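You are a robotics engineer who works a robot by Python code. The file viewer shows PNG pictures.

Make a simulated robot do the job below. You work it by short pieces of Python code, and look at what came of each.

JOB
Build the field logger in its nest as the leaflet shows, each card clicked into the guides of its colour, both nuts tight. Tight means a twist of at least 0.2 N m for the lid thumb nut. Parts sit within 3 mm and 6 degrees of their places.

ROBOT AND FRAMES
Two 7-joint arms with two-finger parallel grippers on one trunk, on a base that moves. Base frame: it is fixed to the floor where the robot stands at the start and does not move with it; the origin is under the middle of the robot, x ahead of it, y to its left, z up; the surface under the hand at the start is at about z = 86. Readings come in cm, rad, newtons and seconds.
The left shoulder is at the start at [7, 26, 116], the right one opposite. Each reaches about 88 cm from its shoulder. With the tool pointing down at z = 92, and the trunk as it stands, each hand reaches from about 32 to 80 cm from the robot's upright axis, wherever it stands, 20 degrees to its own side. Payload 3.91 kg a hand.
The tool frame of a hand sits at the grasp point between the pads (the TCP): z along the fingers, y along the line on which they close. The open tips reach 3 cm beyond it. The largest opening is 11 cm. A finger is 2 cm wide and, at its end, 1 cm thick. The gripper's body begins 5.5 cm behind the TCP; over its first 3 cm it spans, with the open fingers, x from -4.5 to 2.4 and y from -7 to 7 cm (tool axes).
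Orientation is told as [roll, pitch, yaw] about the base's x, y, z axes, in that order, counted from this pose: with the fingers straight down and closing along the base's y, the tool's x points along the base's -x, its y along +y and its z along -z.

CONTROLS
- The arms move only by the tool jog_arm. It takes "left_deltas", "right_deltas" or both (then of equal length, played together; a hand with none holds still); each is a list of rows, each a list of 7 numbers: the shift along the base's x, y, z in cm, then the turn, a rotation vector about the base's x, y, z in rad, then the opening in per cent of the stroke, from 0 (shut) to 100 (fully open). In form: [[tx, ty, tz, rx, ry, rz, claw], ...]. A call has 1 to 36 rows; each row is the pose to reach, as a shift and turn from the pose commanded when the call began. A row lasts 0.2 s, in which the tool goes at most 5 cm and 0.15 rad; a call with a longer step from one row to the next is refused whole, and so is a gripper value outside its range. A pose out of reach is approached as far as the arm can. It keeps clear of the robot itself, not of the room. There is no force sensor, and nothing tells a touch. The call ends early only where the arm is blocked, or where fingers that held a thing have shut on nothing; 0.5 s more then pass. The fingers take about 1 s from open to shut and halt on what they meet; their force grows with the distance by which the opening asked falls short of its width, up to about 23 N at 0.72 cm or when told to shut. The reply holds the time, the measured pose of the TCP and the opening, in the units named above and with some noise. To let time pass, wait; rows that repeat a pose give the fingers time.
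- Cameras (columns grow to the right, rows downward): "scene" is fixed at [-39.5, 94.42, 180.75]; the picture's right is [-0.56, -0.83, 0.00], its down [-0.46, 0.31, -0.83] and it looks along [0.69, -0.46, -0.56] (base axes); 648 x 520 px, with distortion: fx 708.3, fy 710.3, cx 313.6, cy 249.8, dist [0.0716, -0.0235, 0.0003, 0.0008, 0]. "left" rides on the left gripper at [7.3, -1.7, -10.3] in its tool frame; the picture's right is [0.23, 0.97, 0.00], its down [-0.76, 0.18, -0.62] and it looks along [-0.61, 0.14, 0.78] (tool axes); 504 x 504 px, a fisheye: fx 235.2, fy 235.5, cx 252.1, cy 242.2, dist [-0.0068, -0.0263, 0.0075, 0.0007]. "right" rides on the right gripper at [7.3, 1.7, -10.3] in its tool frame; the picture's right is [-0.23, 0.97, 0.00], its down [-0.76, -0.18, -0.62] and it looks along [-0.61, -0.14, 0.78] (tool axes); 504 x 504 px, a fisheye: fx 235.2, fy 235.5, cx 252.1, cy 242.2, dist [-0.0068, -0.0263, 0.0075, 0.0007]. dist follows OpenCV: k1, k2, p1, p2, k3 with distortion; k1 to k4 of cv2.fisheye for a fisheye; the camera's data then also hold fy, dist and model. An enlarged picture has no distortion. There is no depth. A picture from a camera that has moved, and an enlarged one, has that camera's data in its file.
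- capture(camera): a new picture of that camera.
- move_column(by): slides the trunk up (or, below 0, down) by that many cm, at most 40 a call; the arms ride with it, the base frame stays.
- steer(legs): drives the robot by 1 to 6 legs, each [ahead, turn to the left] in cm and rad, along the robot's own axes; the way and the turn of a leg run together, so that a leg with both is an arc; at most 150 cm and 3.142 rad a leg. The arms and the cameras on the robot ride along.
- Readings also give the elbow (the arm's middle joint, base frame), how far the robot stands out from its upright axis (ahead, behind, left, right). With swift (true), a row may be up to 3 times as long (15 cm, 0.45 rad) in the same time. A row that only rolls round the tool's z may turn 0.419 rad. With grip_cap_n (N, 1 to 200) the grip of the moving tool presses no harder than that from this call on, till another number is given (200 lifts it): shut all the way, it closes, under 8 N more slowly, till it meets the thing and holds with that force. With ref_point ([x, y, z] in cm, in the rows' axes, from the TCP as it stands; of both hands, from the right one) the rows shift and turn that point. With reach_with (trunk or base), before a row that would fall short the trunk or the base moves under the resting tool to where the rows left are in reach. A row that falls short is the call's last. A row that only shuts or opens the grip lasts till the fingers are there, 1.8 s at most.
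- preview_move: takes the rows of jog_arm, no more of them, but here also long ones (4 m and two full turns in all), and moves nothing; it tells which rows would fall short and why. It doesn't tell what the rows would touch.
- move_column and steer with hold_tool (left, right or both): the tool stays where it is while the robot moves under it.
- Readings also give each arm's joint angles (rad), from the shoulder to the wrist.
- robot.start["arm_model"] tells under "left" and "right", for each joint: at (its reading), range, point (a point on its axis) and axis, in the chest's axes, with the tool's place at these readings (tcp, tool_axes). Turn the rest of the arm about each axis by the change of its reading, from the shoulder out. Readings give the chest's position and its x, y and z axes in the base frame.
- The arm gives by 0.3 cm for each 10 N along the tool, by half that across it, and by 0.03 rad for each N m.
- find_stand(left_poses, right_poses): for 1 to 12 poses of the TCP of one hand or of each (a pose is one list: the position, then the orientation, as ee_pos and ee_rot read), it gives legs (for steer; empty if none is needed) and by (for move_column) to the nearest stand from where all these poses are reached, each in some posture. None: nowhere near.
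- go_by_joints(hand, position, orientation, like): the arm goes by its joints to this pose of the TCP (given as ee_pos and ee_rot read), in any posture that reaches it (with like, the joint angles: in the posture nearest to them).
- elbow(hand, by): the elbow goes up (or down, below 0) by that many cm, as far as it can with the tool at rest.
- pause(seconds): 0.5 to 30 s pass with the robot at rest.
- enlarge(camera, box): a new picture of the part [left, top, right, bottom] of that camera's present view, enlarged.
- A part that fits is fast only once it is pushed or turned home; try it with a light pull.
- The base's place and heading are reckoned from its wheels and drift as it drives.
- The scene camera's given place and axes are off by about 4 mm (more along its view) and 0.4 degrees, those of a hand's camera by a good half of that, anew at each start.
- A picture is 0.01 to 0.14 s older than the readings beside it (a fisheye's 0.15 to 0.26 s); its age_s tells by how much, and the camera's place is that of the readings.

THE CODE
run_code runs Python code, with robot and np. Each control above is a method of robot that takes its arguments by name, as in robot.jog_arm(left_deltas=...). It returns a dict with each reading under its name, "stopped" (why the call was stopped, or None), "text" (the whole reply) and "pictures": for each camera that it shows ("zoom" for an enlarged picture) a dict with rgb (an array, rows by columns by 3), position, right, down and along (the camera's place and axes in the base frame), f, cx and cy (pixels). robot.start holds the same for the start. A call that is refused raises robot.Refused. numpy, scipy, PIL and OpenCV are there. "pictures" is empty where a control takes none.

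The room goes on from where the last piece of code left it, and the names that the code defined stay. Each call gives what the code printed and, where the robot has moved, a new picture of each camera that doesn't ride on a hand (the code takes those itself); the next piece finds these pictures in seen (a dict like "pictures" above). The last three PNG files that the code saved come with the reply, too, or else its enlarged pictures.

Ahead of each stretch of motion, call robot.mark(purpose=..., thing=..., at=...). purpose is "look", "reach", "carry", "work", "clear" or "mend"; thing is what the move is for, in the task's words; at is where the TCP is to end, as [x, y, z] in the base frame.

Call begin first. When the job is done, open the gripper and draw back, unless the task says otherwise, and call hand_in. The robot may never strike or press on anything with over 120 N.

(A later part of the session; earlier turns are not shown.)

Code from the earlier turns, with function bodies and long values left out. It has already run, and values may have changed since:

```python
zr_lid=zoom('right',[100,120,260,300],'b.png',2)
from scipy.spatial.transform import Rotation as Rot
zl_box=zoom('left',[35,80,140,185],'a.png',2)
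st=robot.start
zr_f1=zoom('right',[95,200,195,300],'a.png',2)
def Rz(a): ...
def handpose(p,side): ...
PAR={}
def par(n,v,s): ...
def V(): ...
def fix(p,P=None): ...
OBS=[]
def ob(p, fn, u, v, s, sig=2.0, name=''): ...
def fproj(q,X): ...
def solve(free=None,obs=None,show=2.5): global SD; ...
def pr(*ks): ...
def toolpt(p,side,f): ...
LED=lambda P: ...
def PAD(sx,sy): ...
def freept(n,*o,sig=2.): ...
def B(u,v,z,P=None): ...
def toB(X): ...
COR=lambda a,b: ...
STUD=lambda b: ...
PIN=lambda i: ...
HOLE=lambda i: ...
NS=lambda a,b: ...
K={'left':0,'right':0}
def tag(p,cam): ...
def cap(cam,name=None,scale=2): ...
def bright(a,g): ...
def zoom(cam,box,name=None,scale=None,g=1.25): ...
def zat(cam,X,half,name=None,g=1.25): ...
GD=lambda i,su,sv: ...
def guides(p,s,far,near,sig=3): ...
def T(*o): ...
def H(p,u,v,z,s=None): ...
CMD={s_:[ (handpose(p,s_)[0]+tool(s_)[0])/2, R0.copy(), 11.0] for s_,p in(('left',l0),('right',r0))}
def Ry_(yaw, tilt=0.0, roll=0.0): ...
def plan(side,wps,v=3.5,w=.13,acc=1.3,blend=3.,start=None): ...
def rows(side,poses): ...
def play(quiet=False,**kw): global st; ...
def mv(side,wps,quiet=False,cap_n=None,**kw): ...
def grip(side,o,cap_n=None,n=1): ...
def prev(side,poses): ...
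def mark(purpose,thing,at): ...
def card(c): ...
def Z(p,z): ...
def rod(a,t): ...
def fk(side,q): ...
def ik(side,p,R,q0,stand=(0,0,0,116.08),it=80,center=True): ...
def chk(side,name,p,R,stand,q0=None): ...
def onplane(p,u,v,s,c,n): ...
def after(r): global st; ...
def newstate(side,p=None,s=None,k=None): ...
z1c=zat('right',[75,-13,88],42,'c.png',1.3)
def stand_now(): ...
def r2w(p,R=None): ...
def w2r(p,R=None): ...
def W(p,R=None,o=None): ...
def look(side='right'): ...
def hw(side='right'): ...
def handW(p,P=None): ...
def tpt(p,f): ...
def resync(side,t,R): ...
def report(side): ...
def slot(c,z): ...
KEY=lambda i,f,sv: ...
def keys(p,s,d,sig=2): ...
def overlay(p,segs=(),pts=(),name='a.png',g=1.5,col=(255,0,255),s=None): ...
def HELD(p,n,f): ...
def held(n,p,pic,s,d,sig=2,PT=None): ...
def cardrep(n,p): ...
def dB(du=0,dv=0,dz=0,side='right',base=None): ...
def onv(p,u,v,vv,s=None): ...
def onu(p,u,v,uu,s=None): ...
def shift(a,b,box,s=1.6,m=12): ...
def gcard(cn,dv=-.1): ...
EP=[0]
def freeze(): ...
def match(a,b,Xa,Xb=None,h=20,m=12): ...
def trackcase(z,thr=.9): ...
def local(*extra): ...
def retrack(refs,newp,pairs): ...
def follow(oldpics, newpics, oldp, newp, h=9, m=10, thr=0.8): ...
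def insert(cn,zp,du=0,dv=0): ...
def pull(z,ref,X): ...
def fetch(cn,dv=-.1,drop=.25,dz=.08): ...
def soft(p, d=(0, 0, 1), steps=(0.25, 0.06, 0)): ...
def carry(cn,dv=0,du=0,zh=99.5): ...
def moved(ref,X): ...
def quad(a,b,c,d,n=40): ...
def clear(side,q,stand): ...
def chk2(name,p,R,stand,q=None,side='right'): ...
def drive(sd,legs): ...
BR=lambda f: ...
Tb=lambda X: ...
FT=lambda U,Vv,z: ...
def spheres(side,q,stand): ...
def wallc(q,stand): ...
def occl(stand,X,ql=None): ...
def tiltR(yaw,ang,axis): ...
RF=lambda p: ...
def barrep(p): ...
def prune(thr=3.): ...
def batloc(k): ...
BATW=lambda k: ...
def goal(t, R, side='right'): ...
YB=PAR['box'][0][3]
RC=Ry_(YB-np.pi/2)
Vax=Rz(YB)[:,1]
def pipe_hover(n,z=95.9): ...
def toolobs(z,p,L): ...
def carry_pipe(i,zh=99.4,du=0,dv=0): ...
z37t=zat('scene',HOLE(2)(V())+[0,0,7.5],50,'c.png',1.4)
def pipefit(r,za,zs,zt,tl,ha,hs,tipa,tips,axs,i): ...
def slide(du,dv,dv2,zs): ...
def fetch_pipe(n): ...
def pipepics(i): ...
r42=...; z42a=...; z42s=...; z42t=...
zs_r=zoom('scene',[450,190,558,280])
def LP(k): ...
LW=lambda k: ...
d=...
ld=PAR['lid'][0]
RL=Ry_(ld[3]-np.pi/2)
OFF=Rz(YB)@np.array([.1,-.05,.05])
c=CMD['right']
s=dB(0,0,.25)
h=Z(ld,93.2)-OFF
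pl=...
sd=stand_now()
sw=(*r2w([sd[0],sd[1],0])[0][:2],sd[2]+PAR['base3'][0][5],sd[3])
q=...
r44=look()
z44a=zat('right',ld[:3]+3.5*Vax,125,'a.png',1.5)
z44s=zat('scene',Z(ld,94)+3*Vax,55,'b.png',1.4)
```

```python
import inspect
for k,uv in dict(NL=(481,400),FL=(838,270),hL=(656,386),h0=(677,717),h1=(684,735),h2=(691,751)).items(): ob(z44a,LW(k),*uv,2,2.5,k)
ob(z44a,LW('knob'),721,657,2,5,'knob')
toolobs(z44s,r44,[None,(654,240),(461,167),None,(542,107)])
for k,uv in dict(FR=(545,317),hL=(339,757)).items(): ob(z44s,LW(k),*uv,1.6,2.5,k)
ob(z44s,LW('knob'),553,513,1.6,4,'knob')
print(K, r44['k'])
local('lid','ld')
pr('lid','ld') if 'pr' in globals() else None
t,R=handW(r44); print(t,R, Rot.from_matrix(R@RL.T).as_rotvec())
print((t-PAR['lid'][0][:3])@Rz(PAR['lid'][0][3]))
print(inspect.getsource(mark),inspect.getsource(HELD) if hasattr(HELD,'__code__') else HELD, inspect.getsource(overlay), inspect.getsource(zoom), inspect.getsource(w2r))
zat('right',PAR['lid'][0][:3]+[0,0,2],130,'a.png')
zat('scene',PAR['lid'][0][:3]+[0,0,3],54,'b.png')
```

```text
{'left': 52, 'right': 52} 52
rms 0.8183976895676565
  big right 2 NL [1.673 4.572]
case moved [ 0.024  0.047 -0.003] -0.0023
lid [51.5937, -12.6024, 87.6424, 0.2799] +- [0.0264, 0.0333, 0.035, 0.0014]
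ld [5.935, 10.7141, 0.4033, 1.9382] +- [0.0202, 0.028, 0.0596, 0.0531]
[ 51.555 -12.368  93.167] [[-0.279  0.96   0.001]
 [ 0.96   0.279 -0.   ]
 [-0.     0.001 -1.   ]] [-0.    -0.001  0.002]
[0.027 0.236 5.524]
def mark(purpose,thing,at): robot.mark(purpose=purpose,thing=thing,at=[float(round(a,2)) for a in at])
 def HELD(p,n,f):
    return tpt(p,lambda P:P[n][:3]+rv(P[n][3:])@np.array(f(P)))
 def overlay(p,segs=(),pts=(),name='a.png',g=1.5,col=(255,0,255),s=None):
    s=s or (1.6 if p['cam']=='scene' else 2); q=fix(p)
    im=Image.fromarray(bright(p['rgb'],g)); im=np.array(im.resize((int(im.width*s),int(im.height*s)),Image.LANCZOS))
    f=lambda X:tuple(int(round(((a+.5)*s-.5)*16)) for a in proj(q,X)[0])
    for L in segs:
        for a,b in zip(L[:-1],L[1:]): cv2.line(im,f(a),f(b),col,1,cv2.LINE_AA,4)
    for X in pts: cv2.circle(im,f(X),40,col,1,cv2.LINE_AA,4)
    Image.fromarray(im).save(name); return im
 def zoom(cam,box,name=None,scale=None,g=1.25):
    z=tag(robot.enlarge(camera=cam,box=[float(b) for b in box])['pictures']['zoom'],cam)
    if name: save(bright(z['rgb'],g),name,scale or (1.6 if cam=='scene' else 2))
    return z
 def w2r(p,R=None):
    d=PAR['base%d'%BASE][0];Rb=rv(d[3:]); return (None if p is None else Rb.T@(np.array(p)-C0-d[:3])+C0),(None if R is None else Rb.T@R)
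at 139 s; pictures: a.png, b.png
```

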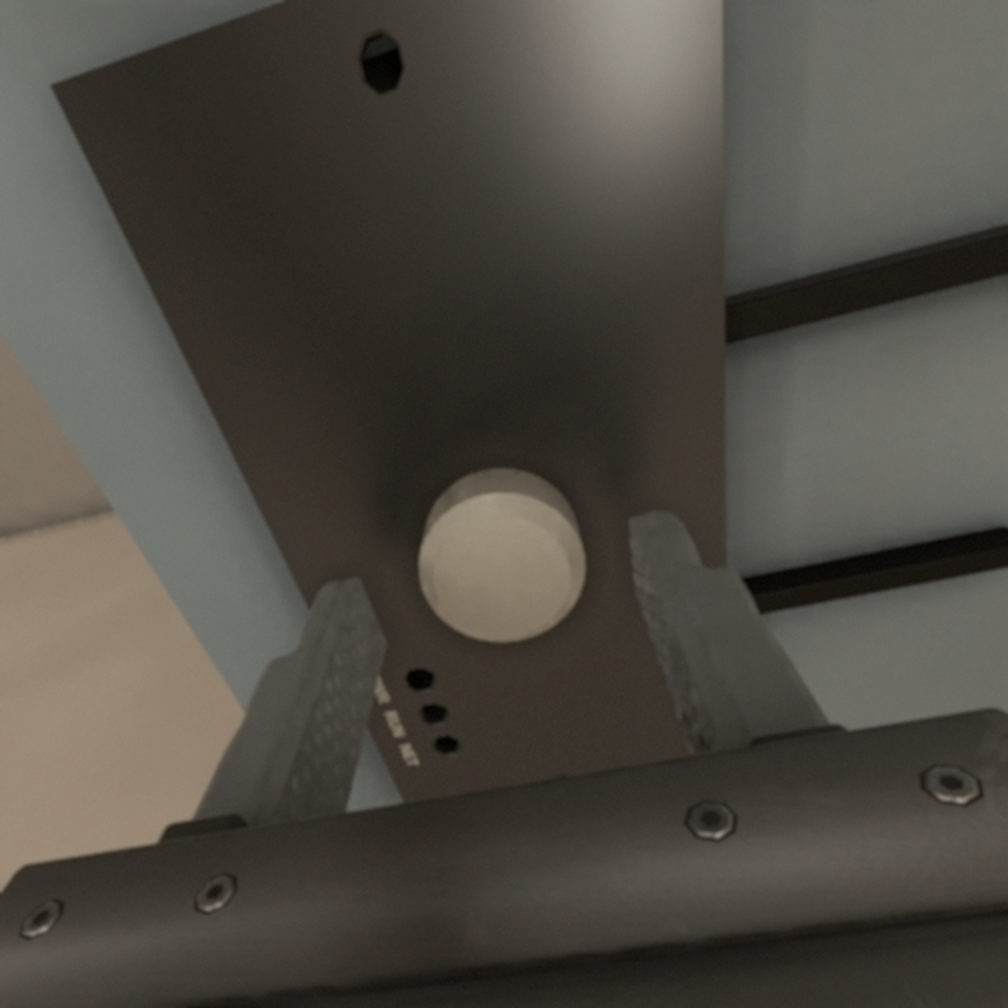

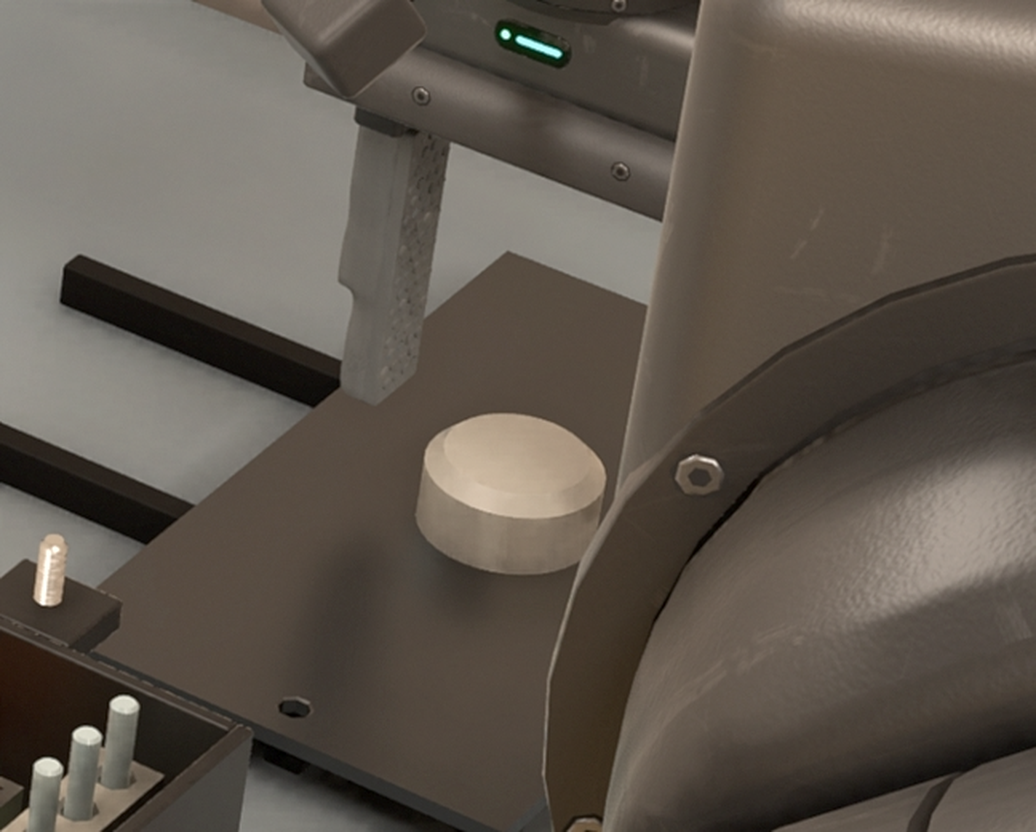

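```python
tl=PAR['lid'][0][:3].copy(); tl[2]=90.80
g,Rg=goal(tl,RL)
mark('reach','lid',g)
p=plan('right',[(g,CMD['right'][1],6.2)],v=1.5)
play(right=p+[(g,CMD['right'][1],0)],grip_cap_n=200)
r45=look()
z45a=zat('right',PAR['lid'][0][:3]+Rz(.28)@[0,3,0],170,'a.png')
z45s=zat('scene',PAR['lid'][0][:3]+[0,0,3],54,'b.png')
```

```text
right t=141.5 pos [ 52.39 -11.98  90.76] box [ -2.868 -26.217  -2.062] err [ 0.262 -0.024 -0.005] rerr [0.0007, -0.001, 0.0007] open 4.15 q [1.192, 1.674, -2.19, 1.852, -0.586, -0.197, -2.705] elb [44.35, -22.37, 136.91] chest 138.01
at 142 s; pictures: scene, a.png, b.png
```

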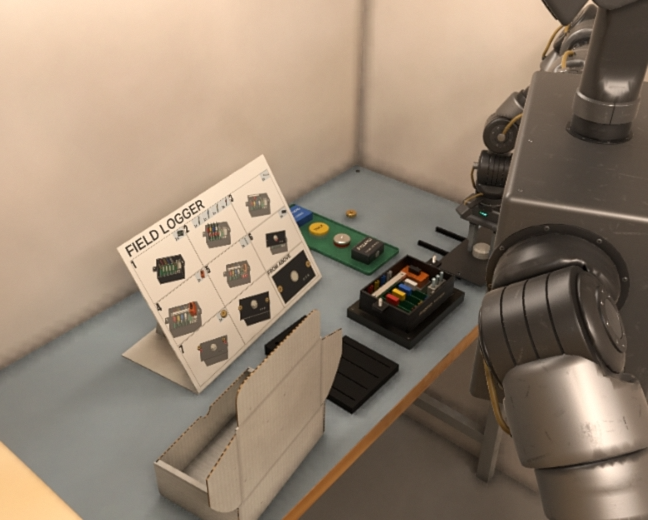

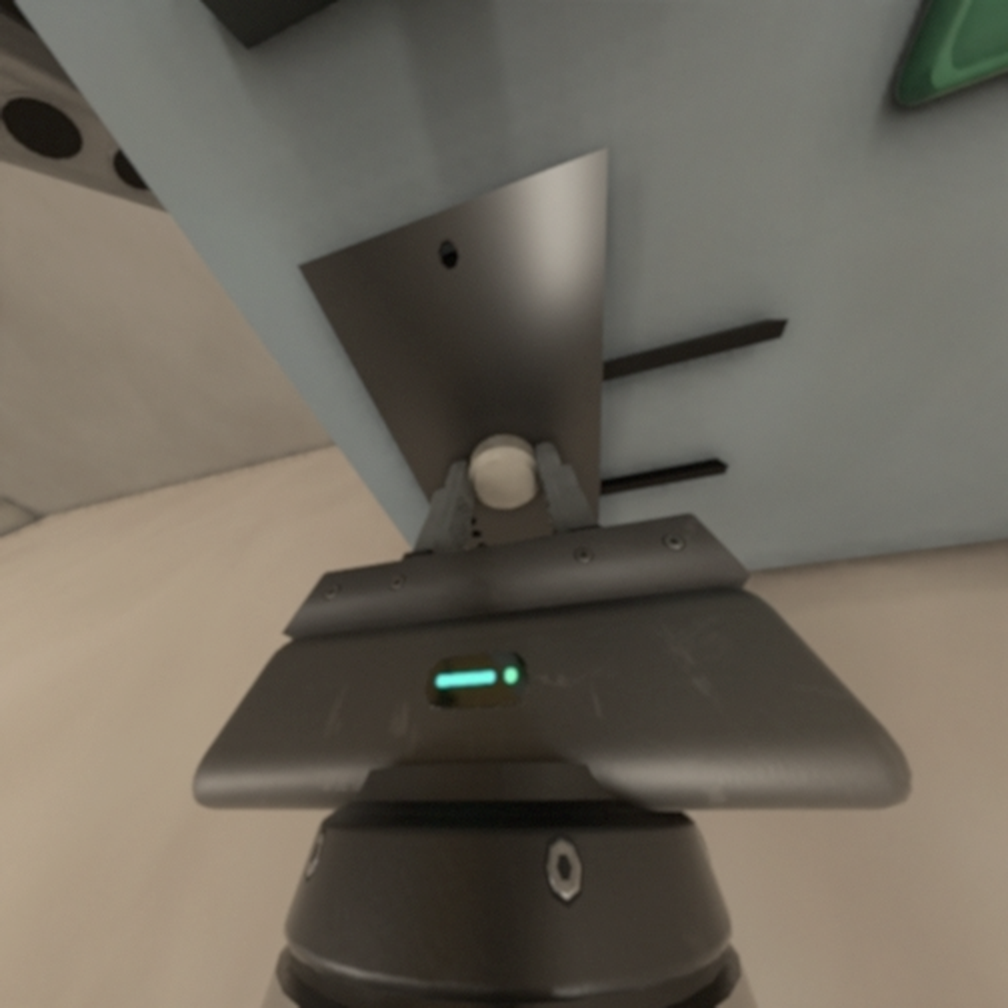

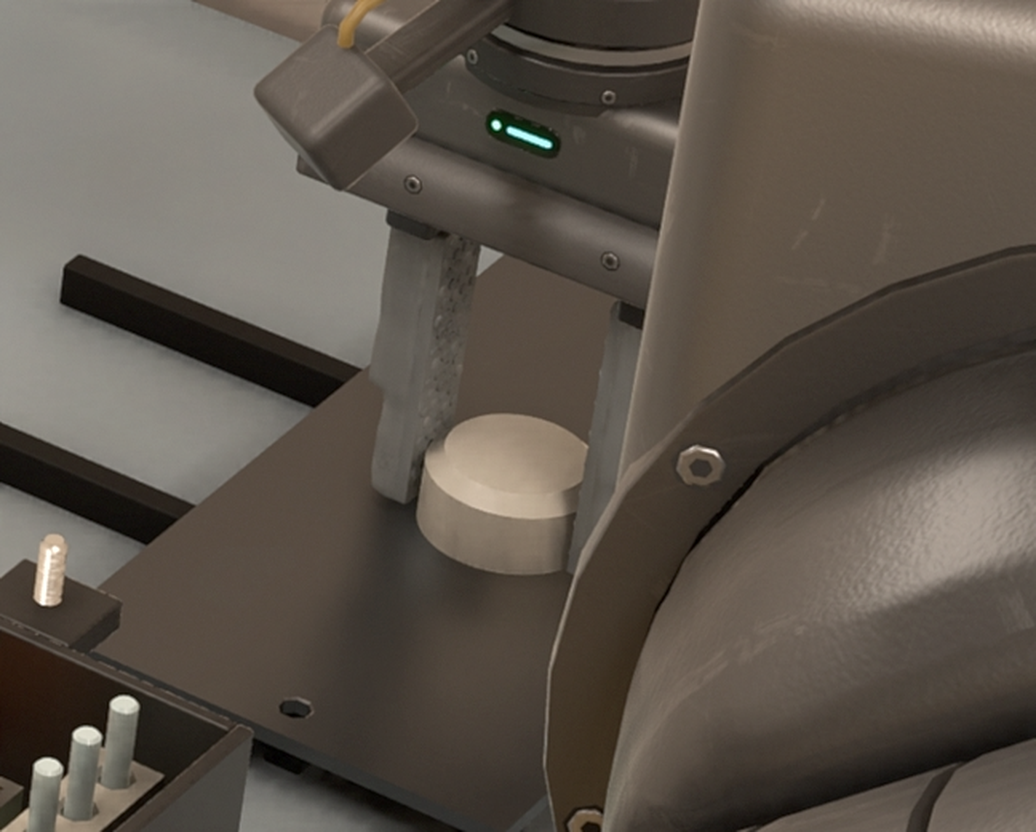

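```python
z45b=zoom('right',[150,90,330,290])
c=B(0,0,0)-OFF
up=CMD['right'][0].copy(); up[2]=100.7
e=W([c[0],c[1],98.65],RC,0)
m=W([c[0],c[1],100.5],RC,0)
p=soft(plan('right',[(up,CMD['right'][1],0),m,e],v=3.0,acc=1.0,blend=[2.5,2.0]))
prev('right',p); print(len(p)); print(np.array([toB(r2w(x[0])[0]) for x in p]).round(2))
```

```text
every row is in reach
17
[[ -3.11 -26.12  -1.36]
 [ -3.11 -26.12   0.33]
 [ -3.11 -26.12   3.01]
 [ -3.11 -26.07   6.  ]
 [ -2.88 -24.08   7.84]
 [ -2.54 -21.11   7.84]
 [ -2.2  -18.15   7.81]
 [ -1.86 -15.19   7.79]
 [ -1.51 -12.22   7.76]
 [ -1.17  -9.26   7.74]
 [ -0.83  -6.29   7.71]
 [ -0.49  -3.33   7.69]
 [ -0.19  -0.77   7.55]
 [ -0.1    0.05   6.41]
 [ -0.1    0.05   6.06]
 [ -0.1    0.05   5.87]
 [ -0.1    0.05   5.81]]
at 142 s; pictures: scene, 340_zoom.png
```

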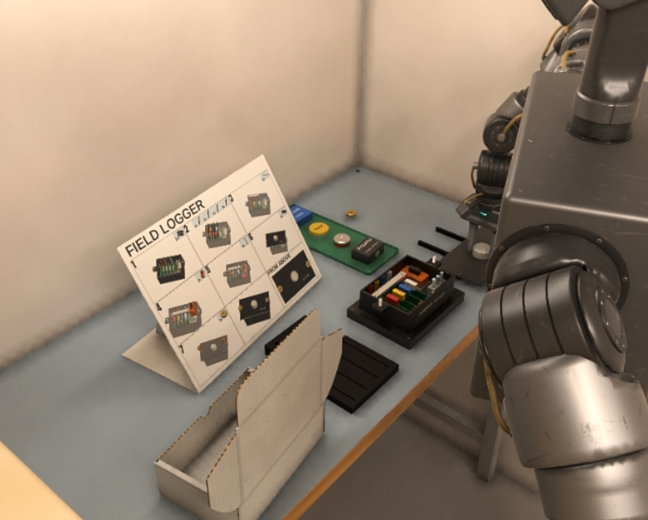

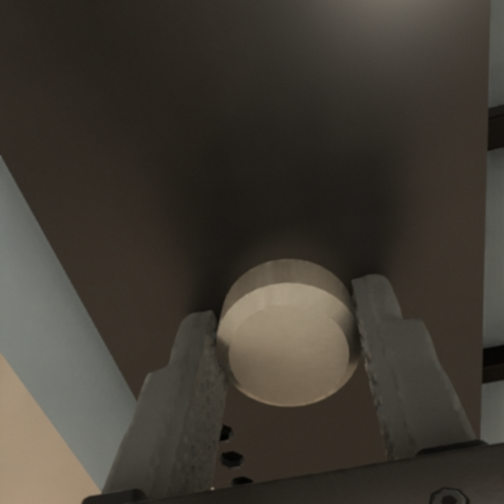

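```python
zat('scene',B(0,0,-1),54,'a.png')
zoom('scene',[115,150,325,318],'b.png')
zoom('scene',[135,235,335,395],'c.png')
```

```text
at 142 s; pictures: a.png, b.png, c.png
```

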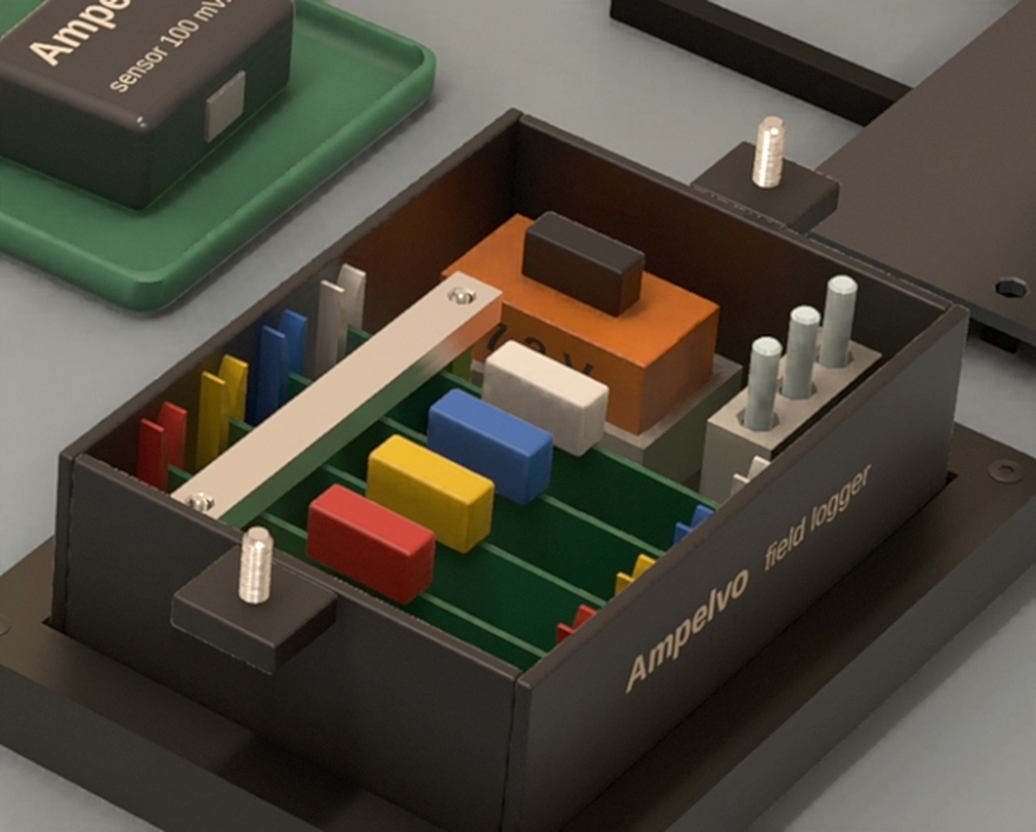

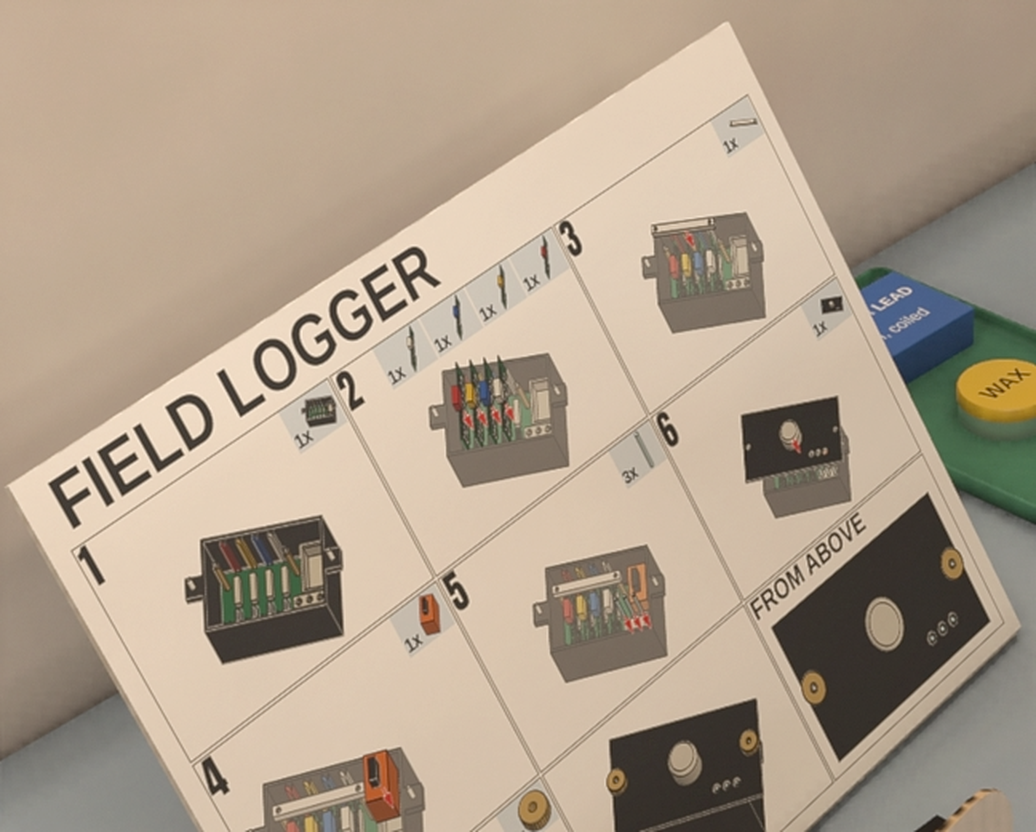

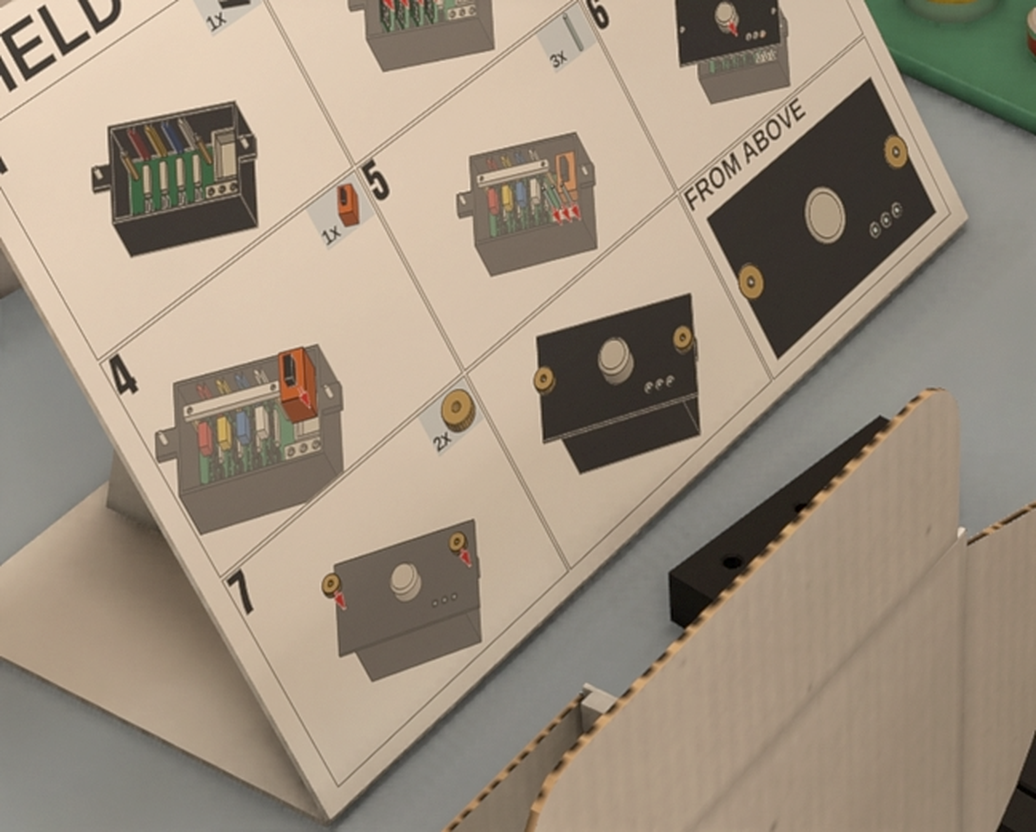

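```python
zpre=zat('scene',slot('white',95),54)
freeze(); trackcase(zpre); local()
c=B(0,0,0)-OFF
e=W([c[0],c[1],98.65],RC,0); m=W([c[0],c[1],100.5],RC,0)
p=soft(plan('right',[(up,CMD['right'][1],0),m,e],v=3.0,acc=1.0,blend=[2.5,2.0]))
mark('carry','lid',W(B(0,0,3.5))[0])
play(right=p)
r46=look()
z46a=zoom('right',[110,20,350,260],'a.png')
z46s=zat('scene',B(0,0,4),66,'b.png')
z46t=zat('scene',slot('white',95),54,'c.png')
```

```text
case points ['studL', 'studR', 'gRed', 'gYel', 'txt']
rms 0.42475247305663605
case moved [ 0.028  0.042 -0.003] -0.0014
right t=145.3 pos [47.81 13.94 98.44] box [ 0.024 -0.046  5.604] err [ 0.146 -0.057 -0.206] rerr [0.0007, -0.001, 0.0012] open 4.15 q [1.306, 1.148, -1.852, 2.349, -1.258, -0.44, -1.618] elb [56.54, -6.91, 132.22] chest 137.98
at 145 s; pictures: scene, a.png, b.png, c.png
```

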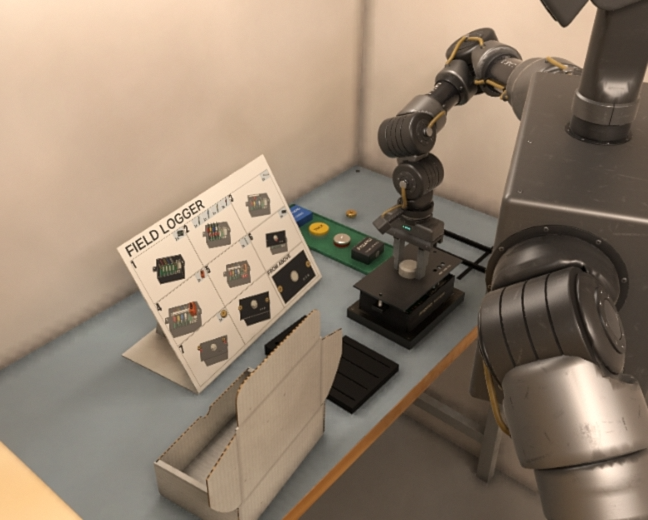

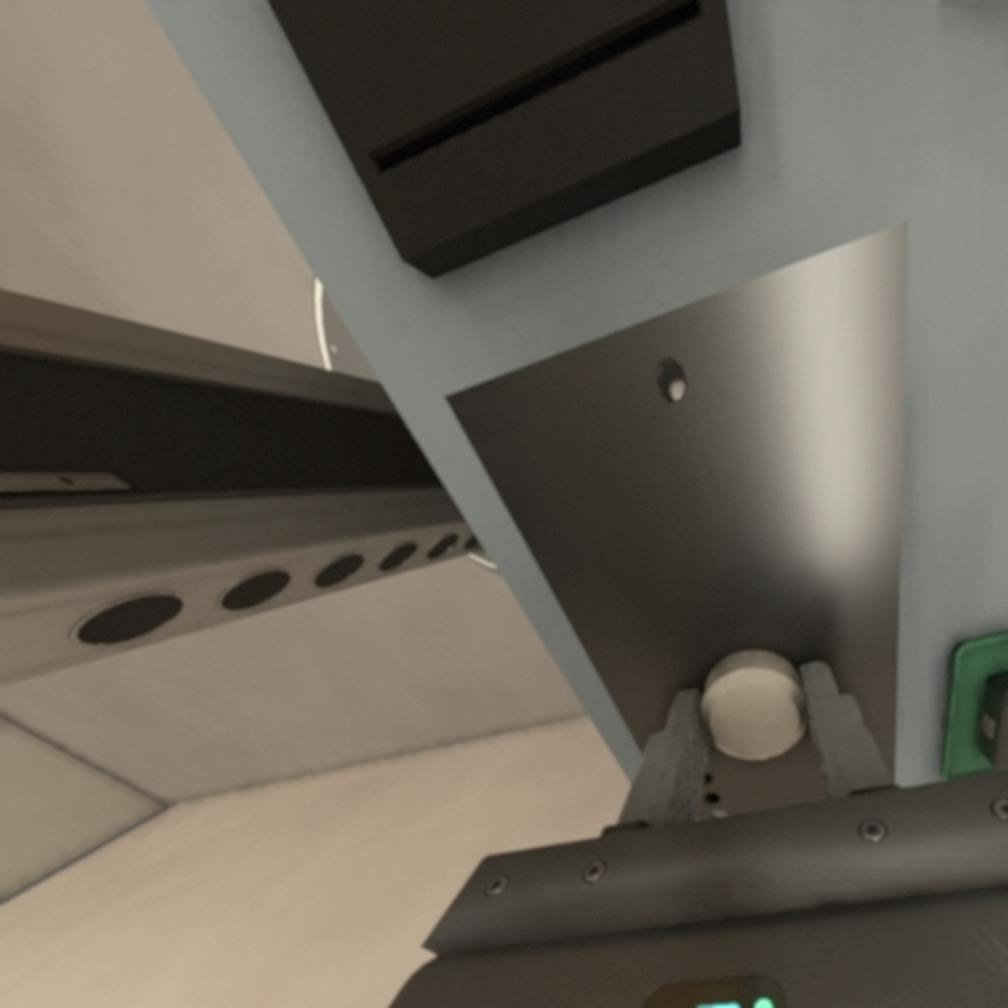

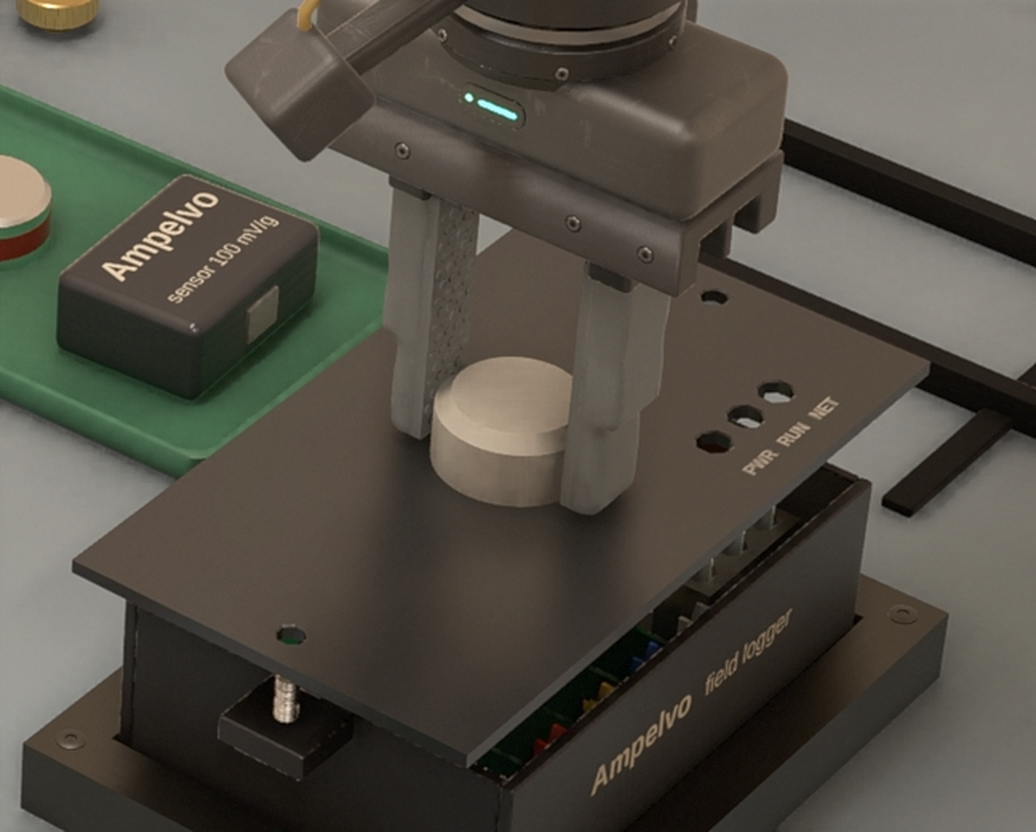

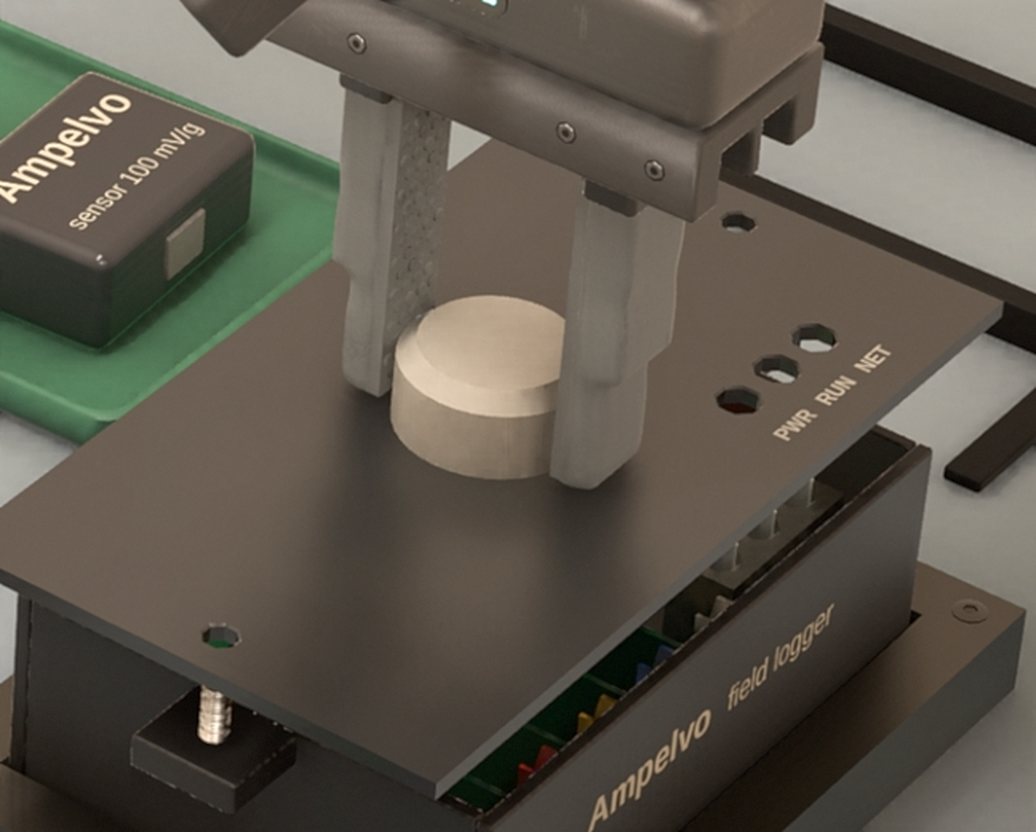

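```python
z46b=zat('right',B(0,9.67,2.2),42,'a.png',1.8)
z46c=zat('right',B(-2,-3,2.2),50,'b.png',1.8)
print(PAR['stud'],PAR['holes'])
print([k for k in PAR if not k.startswith('n_')])
```

```text
[array([9.67 , 1.601]), array([9.45, 1.5 ]), array([1., 1.])] [array([-3.585, -5.457,  1.485, -1.604]), array([-3.5 , -5.5 ,  1.45, -1.6 ]), array([2., 2., 2., 2.])]
['scene_t', 'scene_r', 'left_t', 'left_r', 'right_t', 'right_r', 'scr', 'led', 'pad', 'box', 'half', 'stud', 'pins', 'holes', 'nscr', 'blueN', 'blueF', 'redN', 'whiteN', 'yellowN', 'redF', 'whiteF', 'yellowF', 'p1', 'p2', 'p3', 'gd', 'base1', 'op2', 'key', 'cdim', 'hw', 'box_1', 'box_2', 'hb', 'box_3', 'box_4', 'hy', 'box_5', 'hr', 'box_6', 'base2', 'box_7', 'foot', 'rackNR', 'bar', 'bdim', 'base3', 'nut2', 'hbar', 'box_8', 'box_9', 'box_10', 'bat', 'batd', 'tab', 'box_11', 'hbat', 'box_12', 'box_13', 'box_14', 'box_15', 'box_16', 'lid', 'ld', 'nut1', 'box_17']
at 145 s; pictures: a.png, b.png
```

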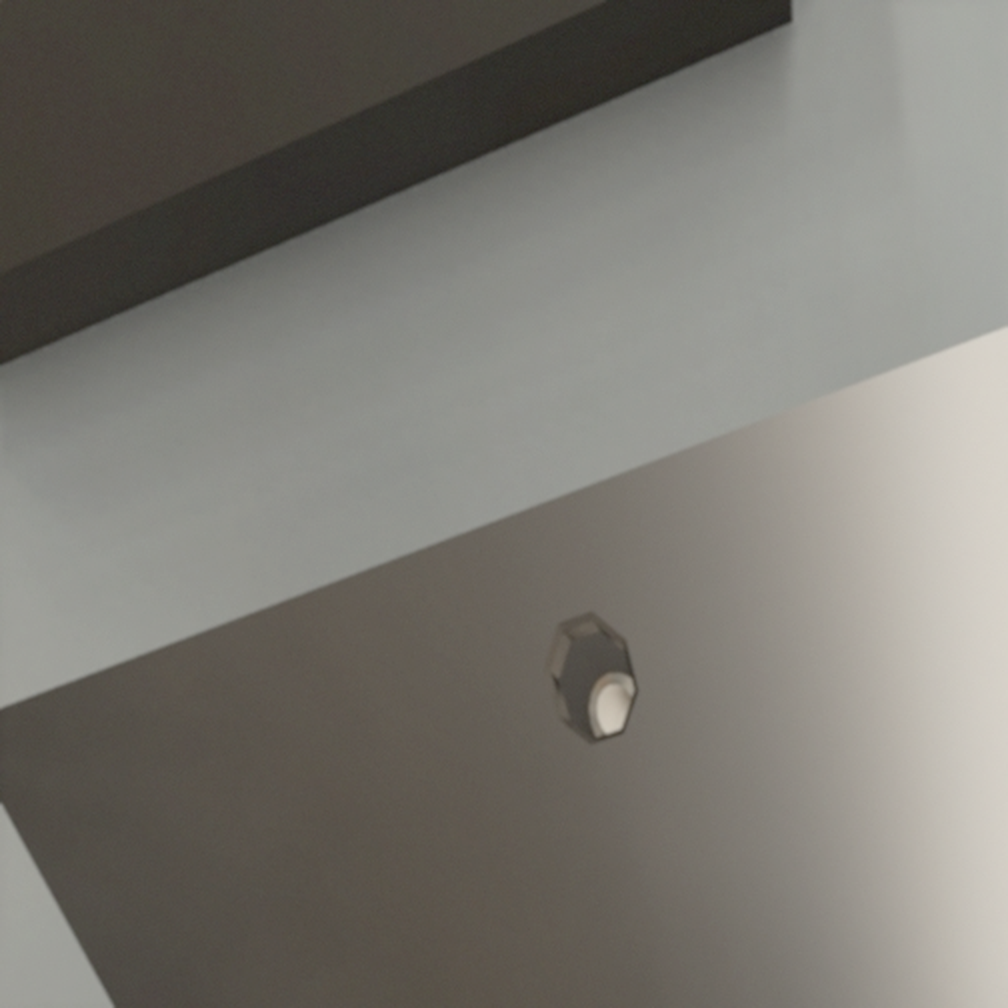

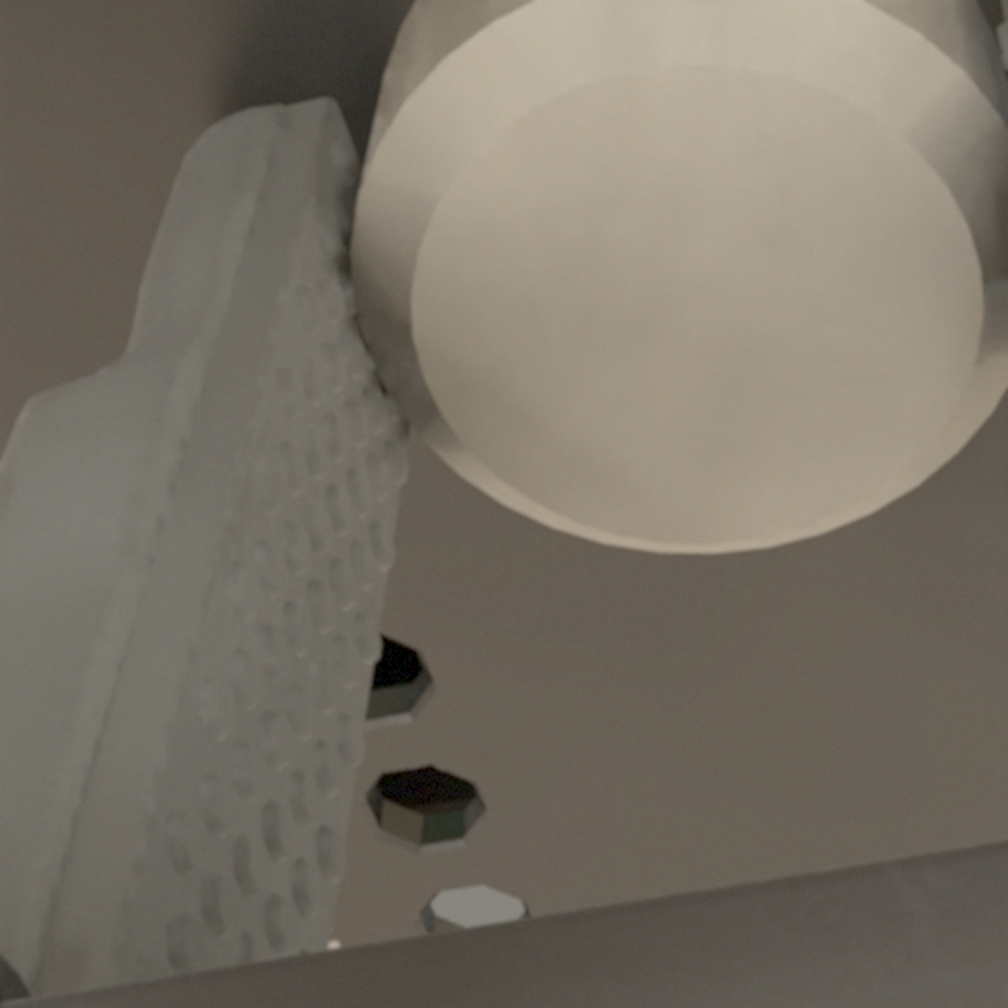

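```python
def LT(k):
    f=LP(k)
    return lambda P:(lambda a:(a[1],a[0],-a[2]))(f(P))
LPT={k:LT(k) for k in ['NL','NR','FL','FR','NLb','hL','hR','h0','h1','h2','knob']}
par('hlid',[0,0,3.15,0,0,0],[.3,.1,.2,.02,.03,.03])
held('hlid',r46,z46a,2,dict(NL=(446,397),FL=(907,223)),PT=LPT)
held('hlid',r46,z46b,2,dict(hL=(592,677)),PT=LPT,sig=3)
held('hlid',r46,z46c,2,dict(h1=(426,809)),PT=LPT,sig=4)
held('hlid',r46,z46s,1.6,dict(NL=(469,756),FL=(72,561),NR=(930,364),hL=(291,634),hR=(713,297),h0=(714,441),h1=(745,416),h2=(776,391)),PT=LPT,sig=1.5)
held('hlid',r46,z46t,1.6,dict(NL=(439,783),NR=(1003,304),hL=(221,636),hR=(738,223),h0=(739,400),h1=(777,369),h2=(815,338)),PT=LPT,sig=1.5)
toolobs(z46s,r46,[(645,255),(573,223),(402,151),None,(498,109)])
toolobs(z46t,r46,[(654,171),(566,132),(357,43),None,None])
ob(z46b,STUD(1),614,711,2,4,'studL')
trackcase(z46t)
local('hlid')
pr('hlid')
P=V()
for k in ['hL','hR','h0','h1','h2','NL','NR','FL','FR']: print(k,toB(HELD(r46,'hlid',LPT[k])(P)))
print(toB(handW(r46)[0]))
overlay(z46t,pts=[B(0,9.67,0),B(0,9.67,1.6),B(0,-9.67,1.6)]+[B(*toB(HELD(r46,'hlid',LPT[k])(P))) for k in['hL','hR']],name='a.png')
overlay(z46b,pts=[B(0,9.67,1.6),HELD(r46,'hlid',LPT['hL'])(P)],name='b.png');
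```

```text
case points ['txt']
rms 1.9798263508422624
  big scene None tool [-14.041  -5.011]
case moved [ 0.03   0.036 -0.003] -0.0011
hlid [-0.0723, -0.0034, 3.085, -0.0012, -0.0008, 0.0014] +- [0.0131, 0.0152, 0.0228, 0.0037, 0.0016, 0.0013]
hL [-0.051  9.715  2.601]
hR [-0.017 -9.625  2.623]
h0 [-3.612 -3.933  2.609]
h1 [-3.61  -5.418  2.611]
h2 [-3.607 -6.903  2.613]
NL [-5.988 10.748  2.588]
NR [ -5.95  -10.68    2.613]
FL [ 5.882 10.769  2.611]
FR [  5.92  -10.659   2.636]
[-0.033  0.118  5.697]
at 145 s; pictures: a.png, b.png
```

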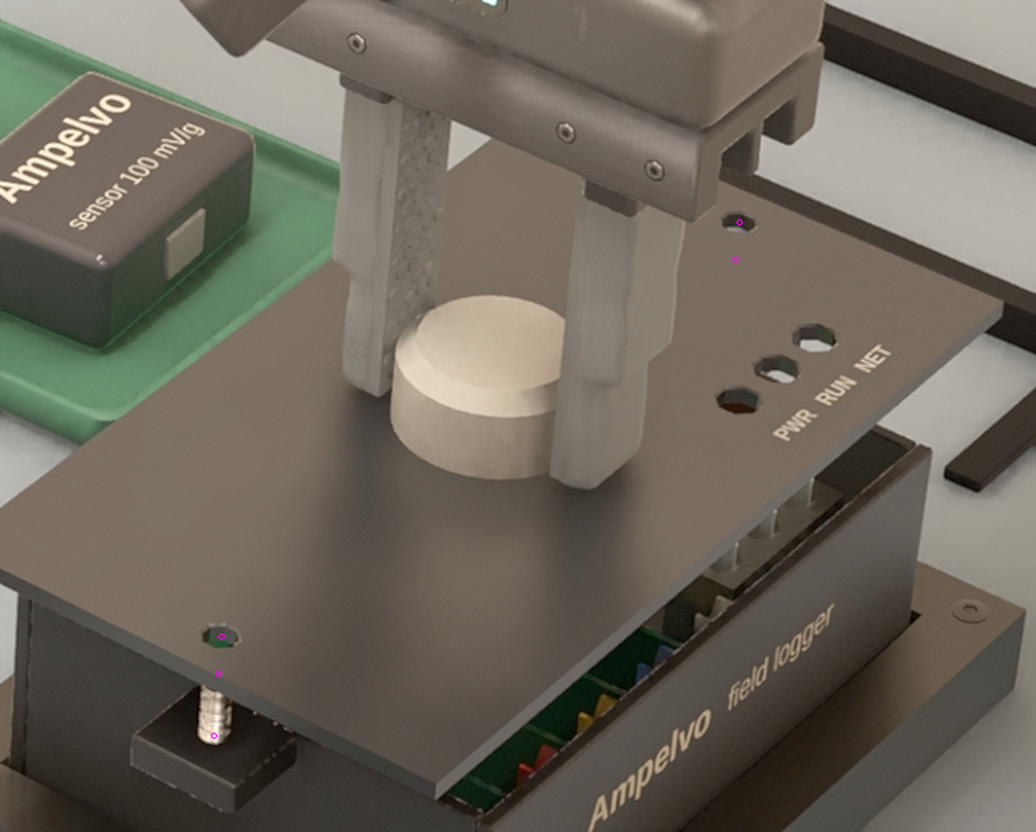

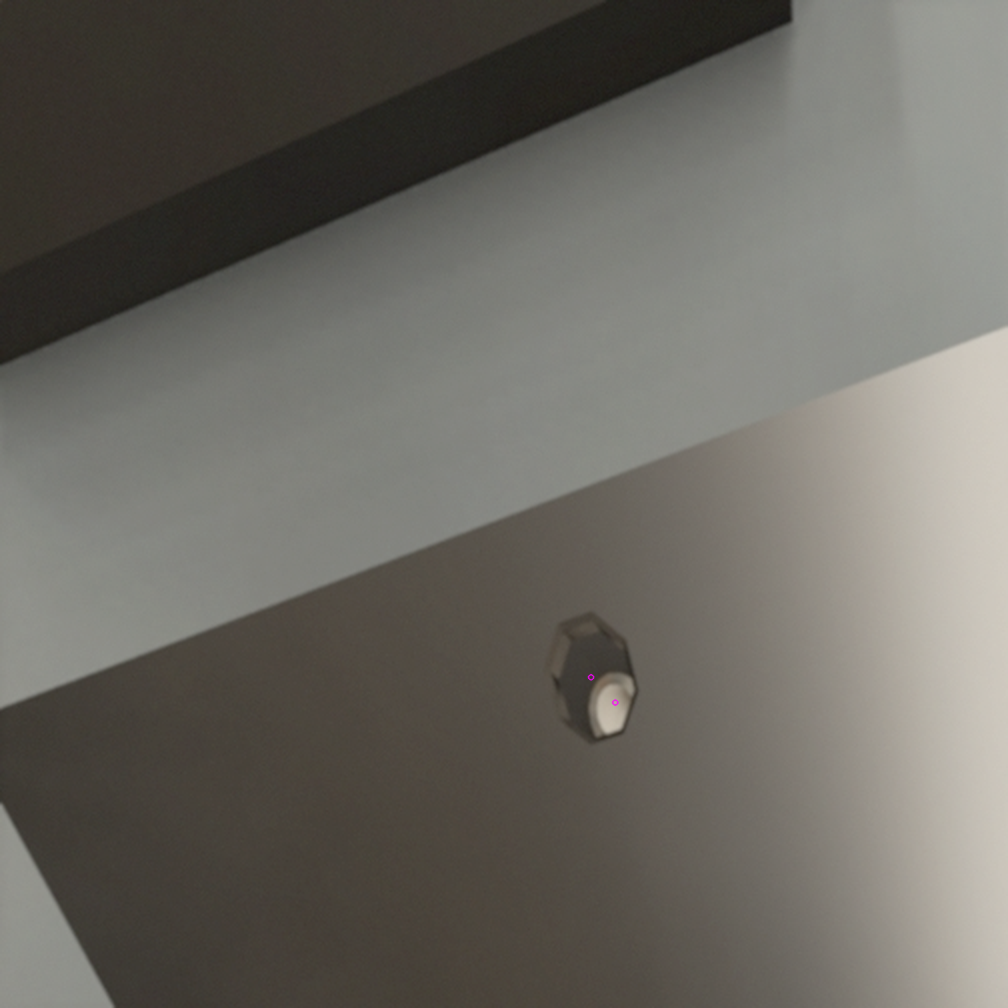

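```python
OBS[:]=[o for i,o in enumerate(OBS) if not(i>=EP[-1] and o[4]=='tool' and np.abs(fproj(fix(o[0]),o[1](V()))-o[2]).max()>8)]
local('hlid'); P=V()
a,b=[toB(HELD(r46,'hlid',LPT[k])(P)) for k in('hL','hR')]; cc=(a+b)/2; print(a,b,cc)
g=dB(-cc[0],-cc[1],0); Rr=CMD['right'][1]
play(right=[(g+[0,0,-d],Rr,0) for d in(.3,.65,.95,1.12,1.15)])
r47=look()
z47t=zat('scene',slot('white',95),54,'a.png')
z47b=zat('right',B(0,9.67,1.2),42,'b.png',1.8)
```

```text
rms 0.7401662469022477
case moved [ 0.03   0.036 -0.003] -0.0011
[-0.051  9.719  2.605] [-0.018 -9.621  2.627] [-0.035  0.049  2.616]
right t=146.3 pos [47.88 13.78 97.61] box [ 0.044 -0.214  4.774] err [ 0.169 -0.18   0.114] rerr [0.0007, -0.001, 0.0012] open 4.15 q [1.274, 1.143, -1.855, 2.323, -1.23, -0.463, -1.648] elb [56.03, -6.58, 131.97] chest 137.98
at 146 s; pictures: scene, a.png, b.png
```

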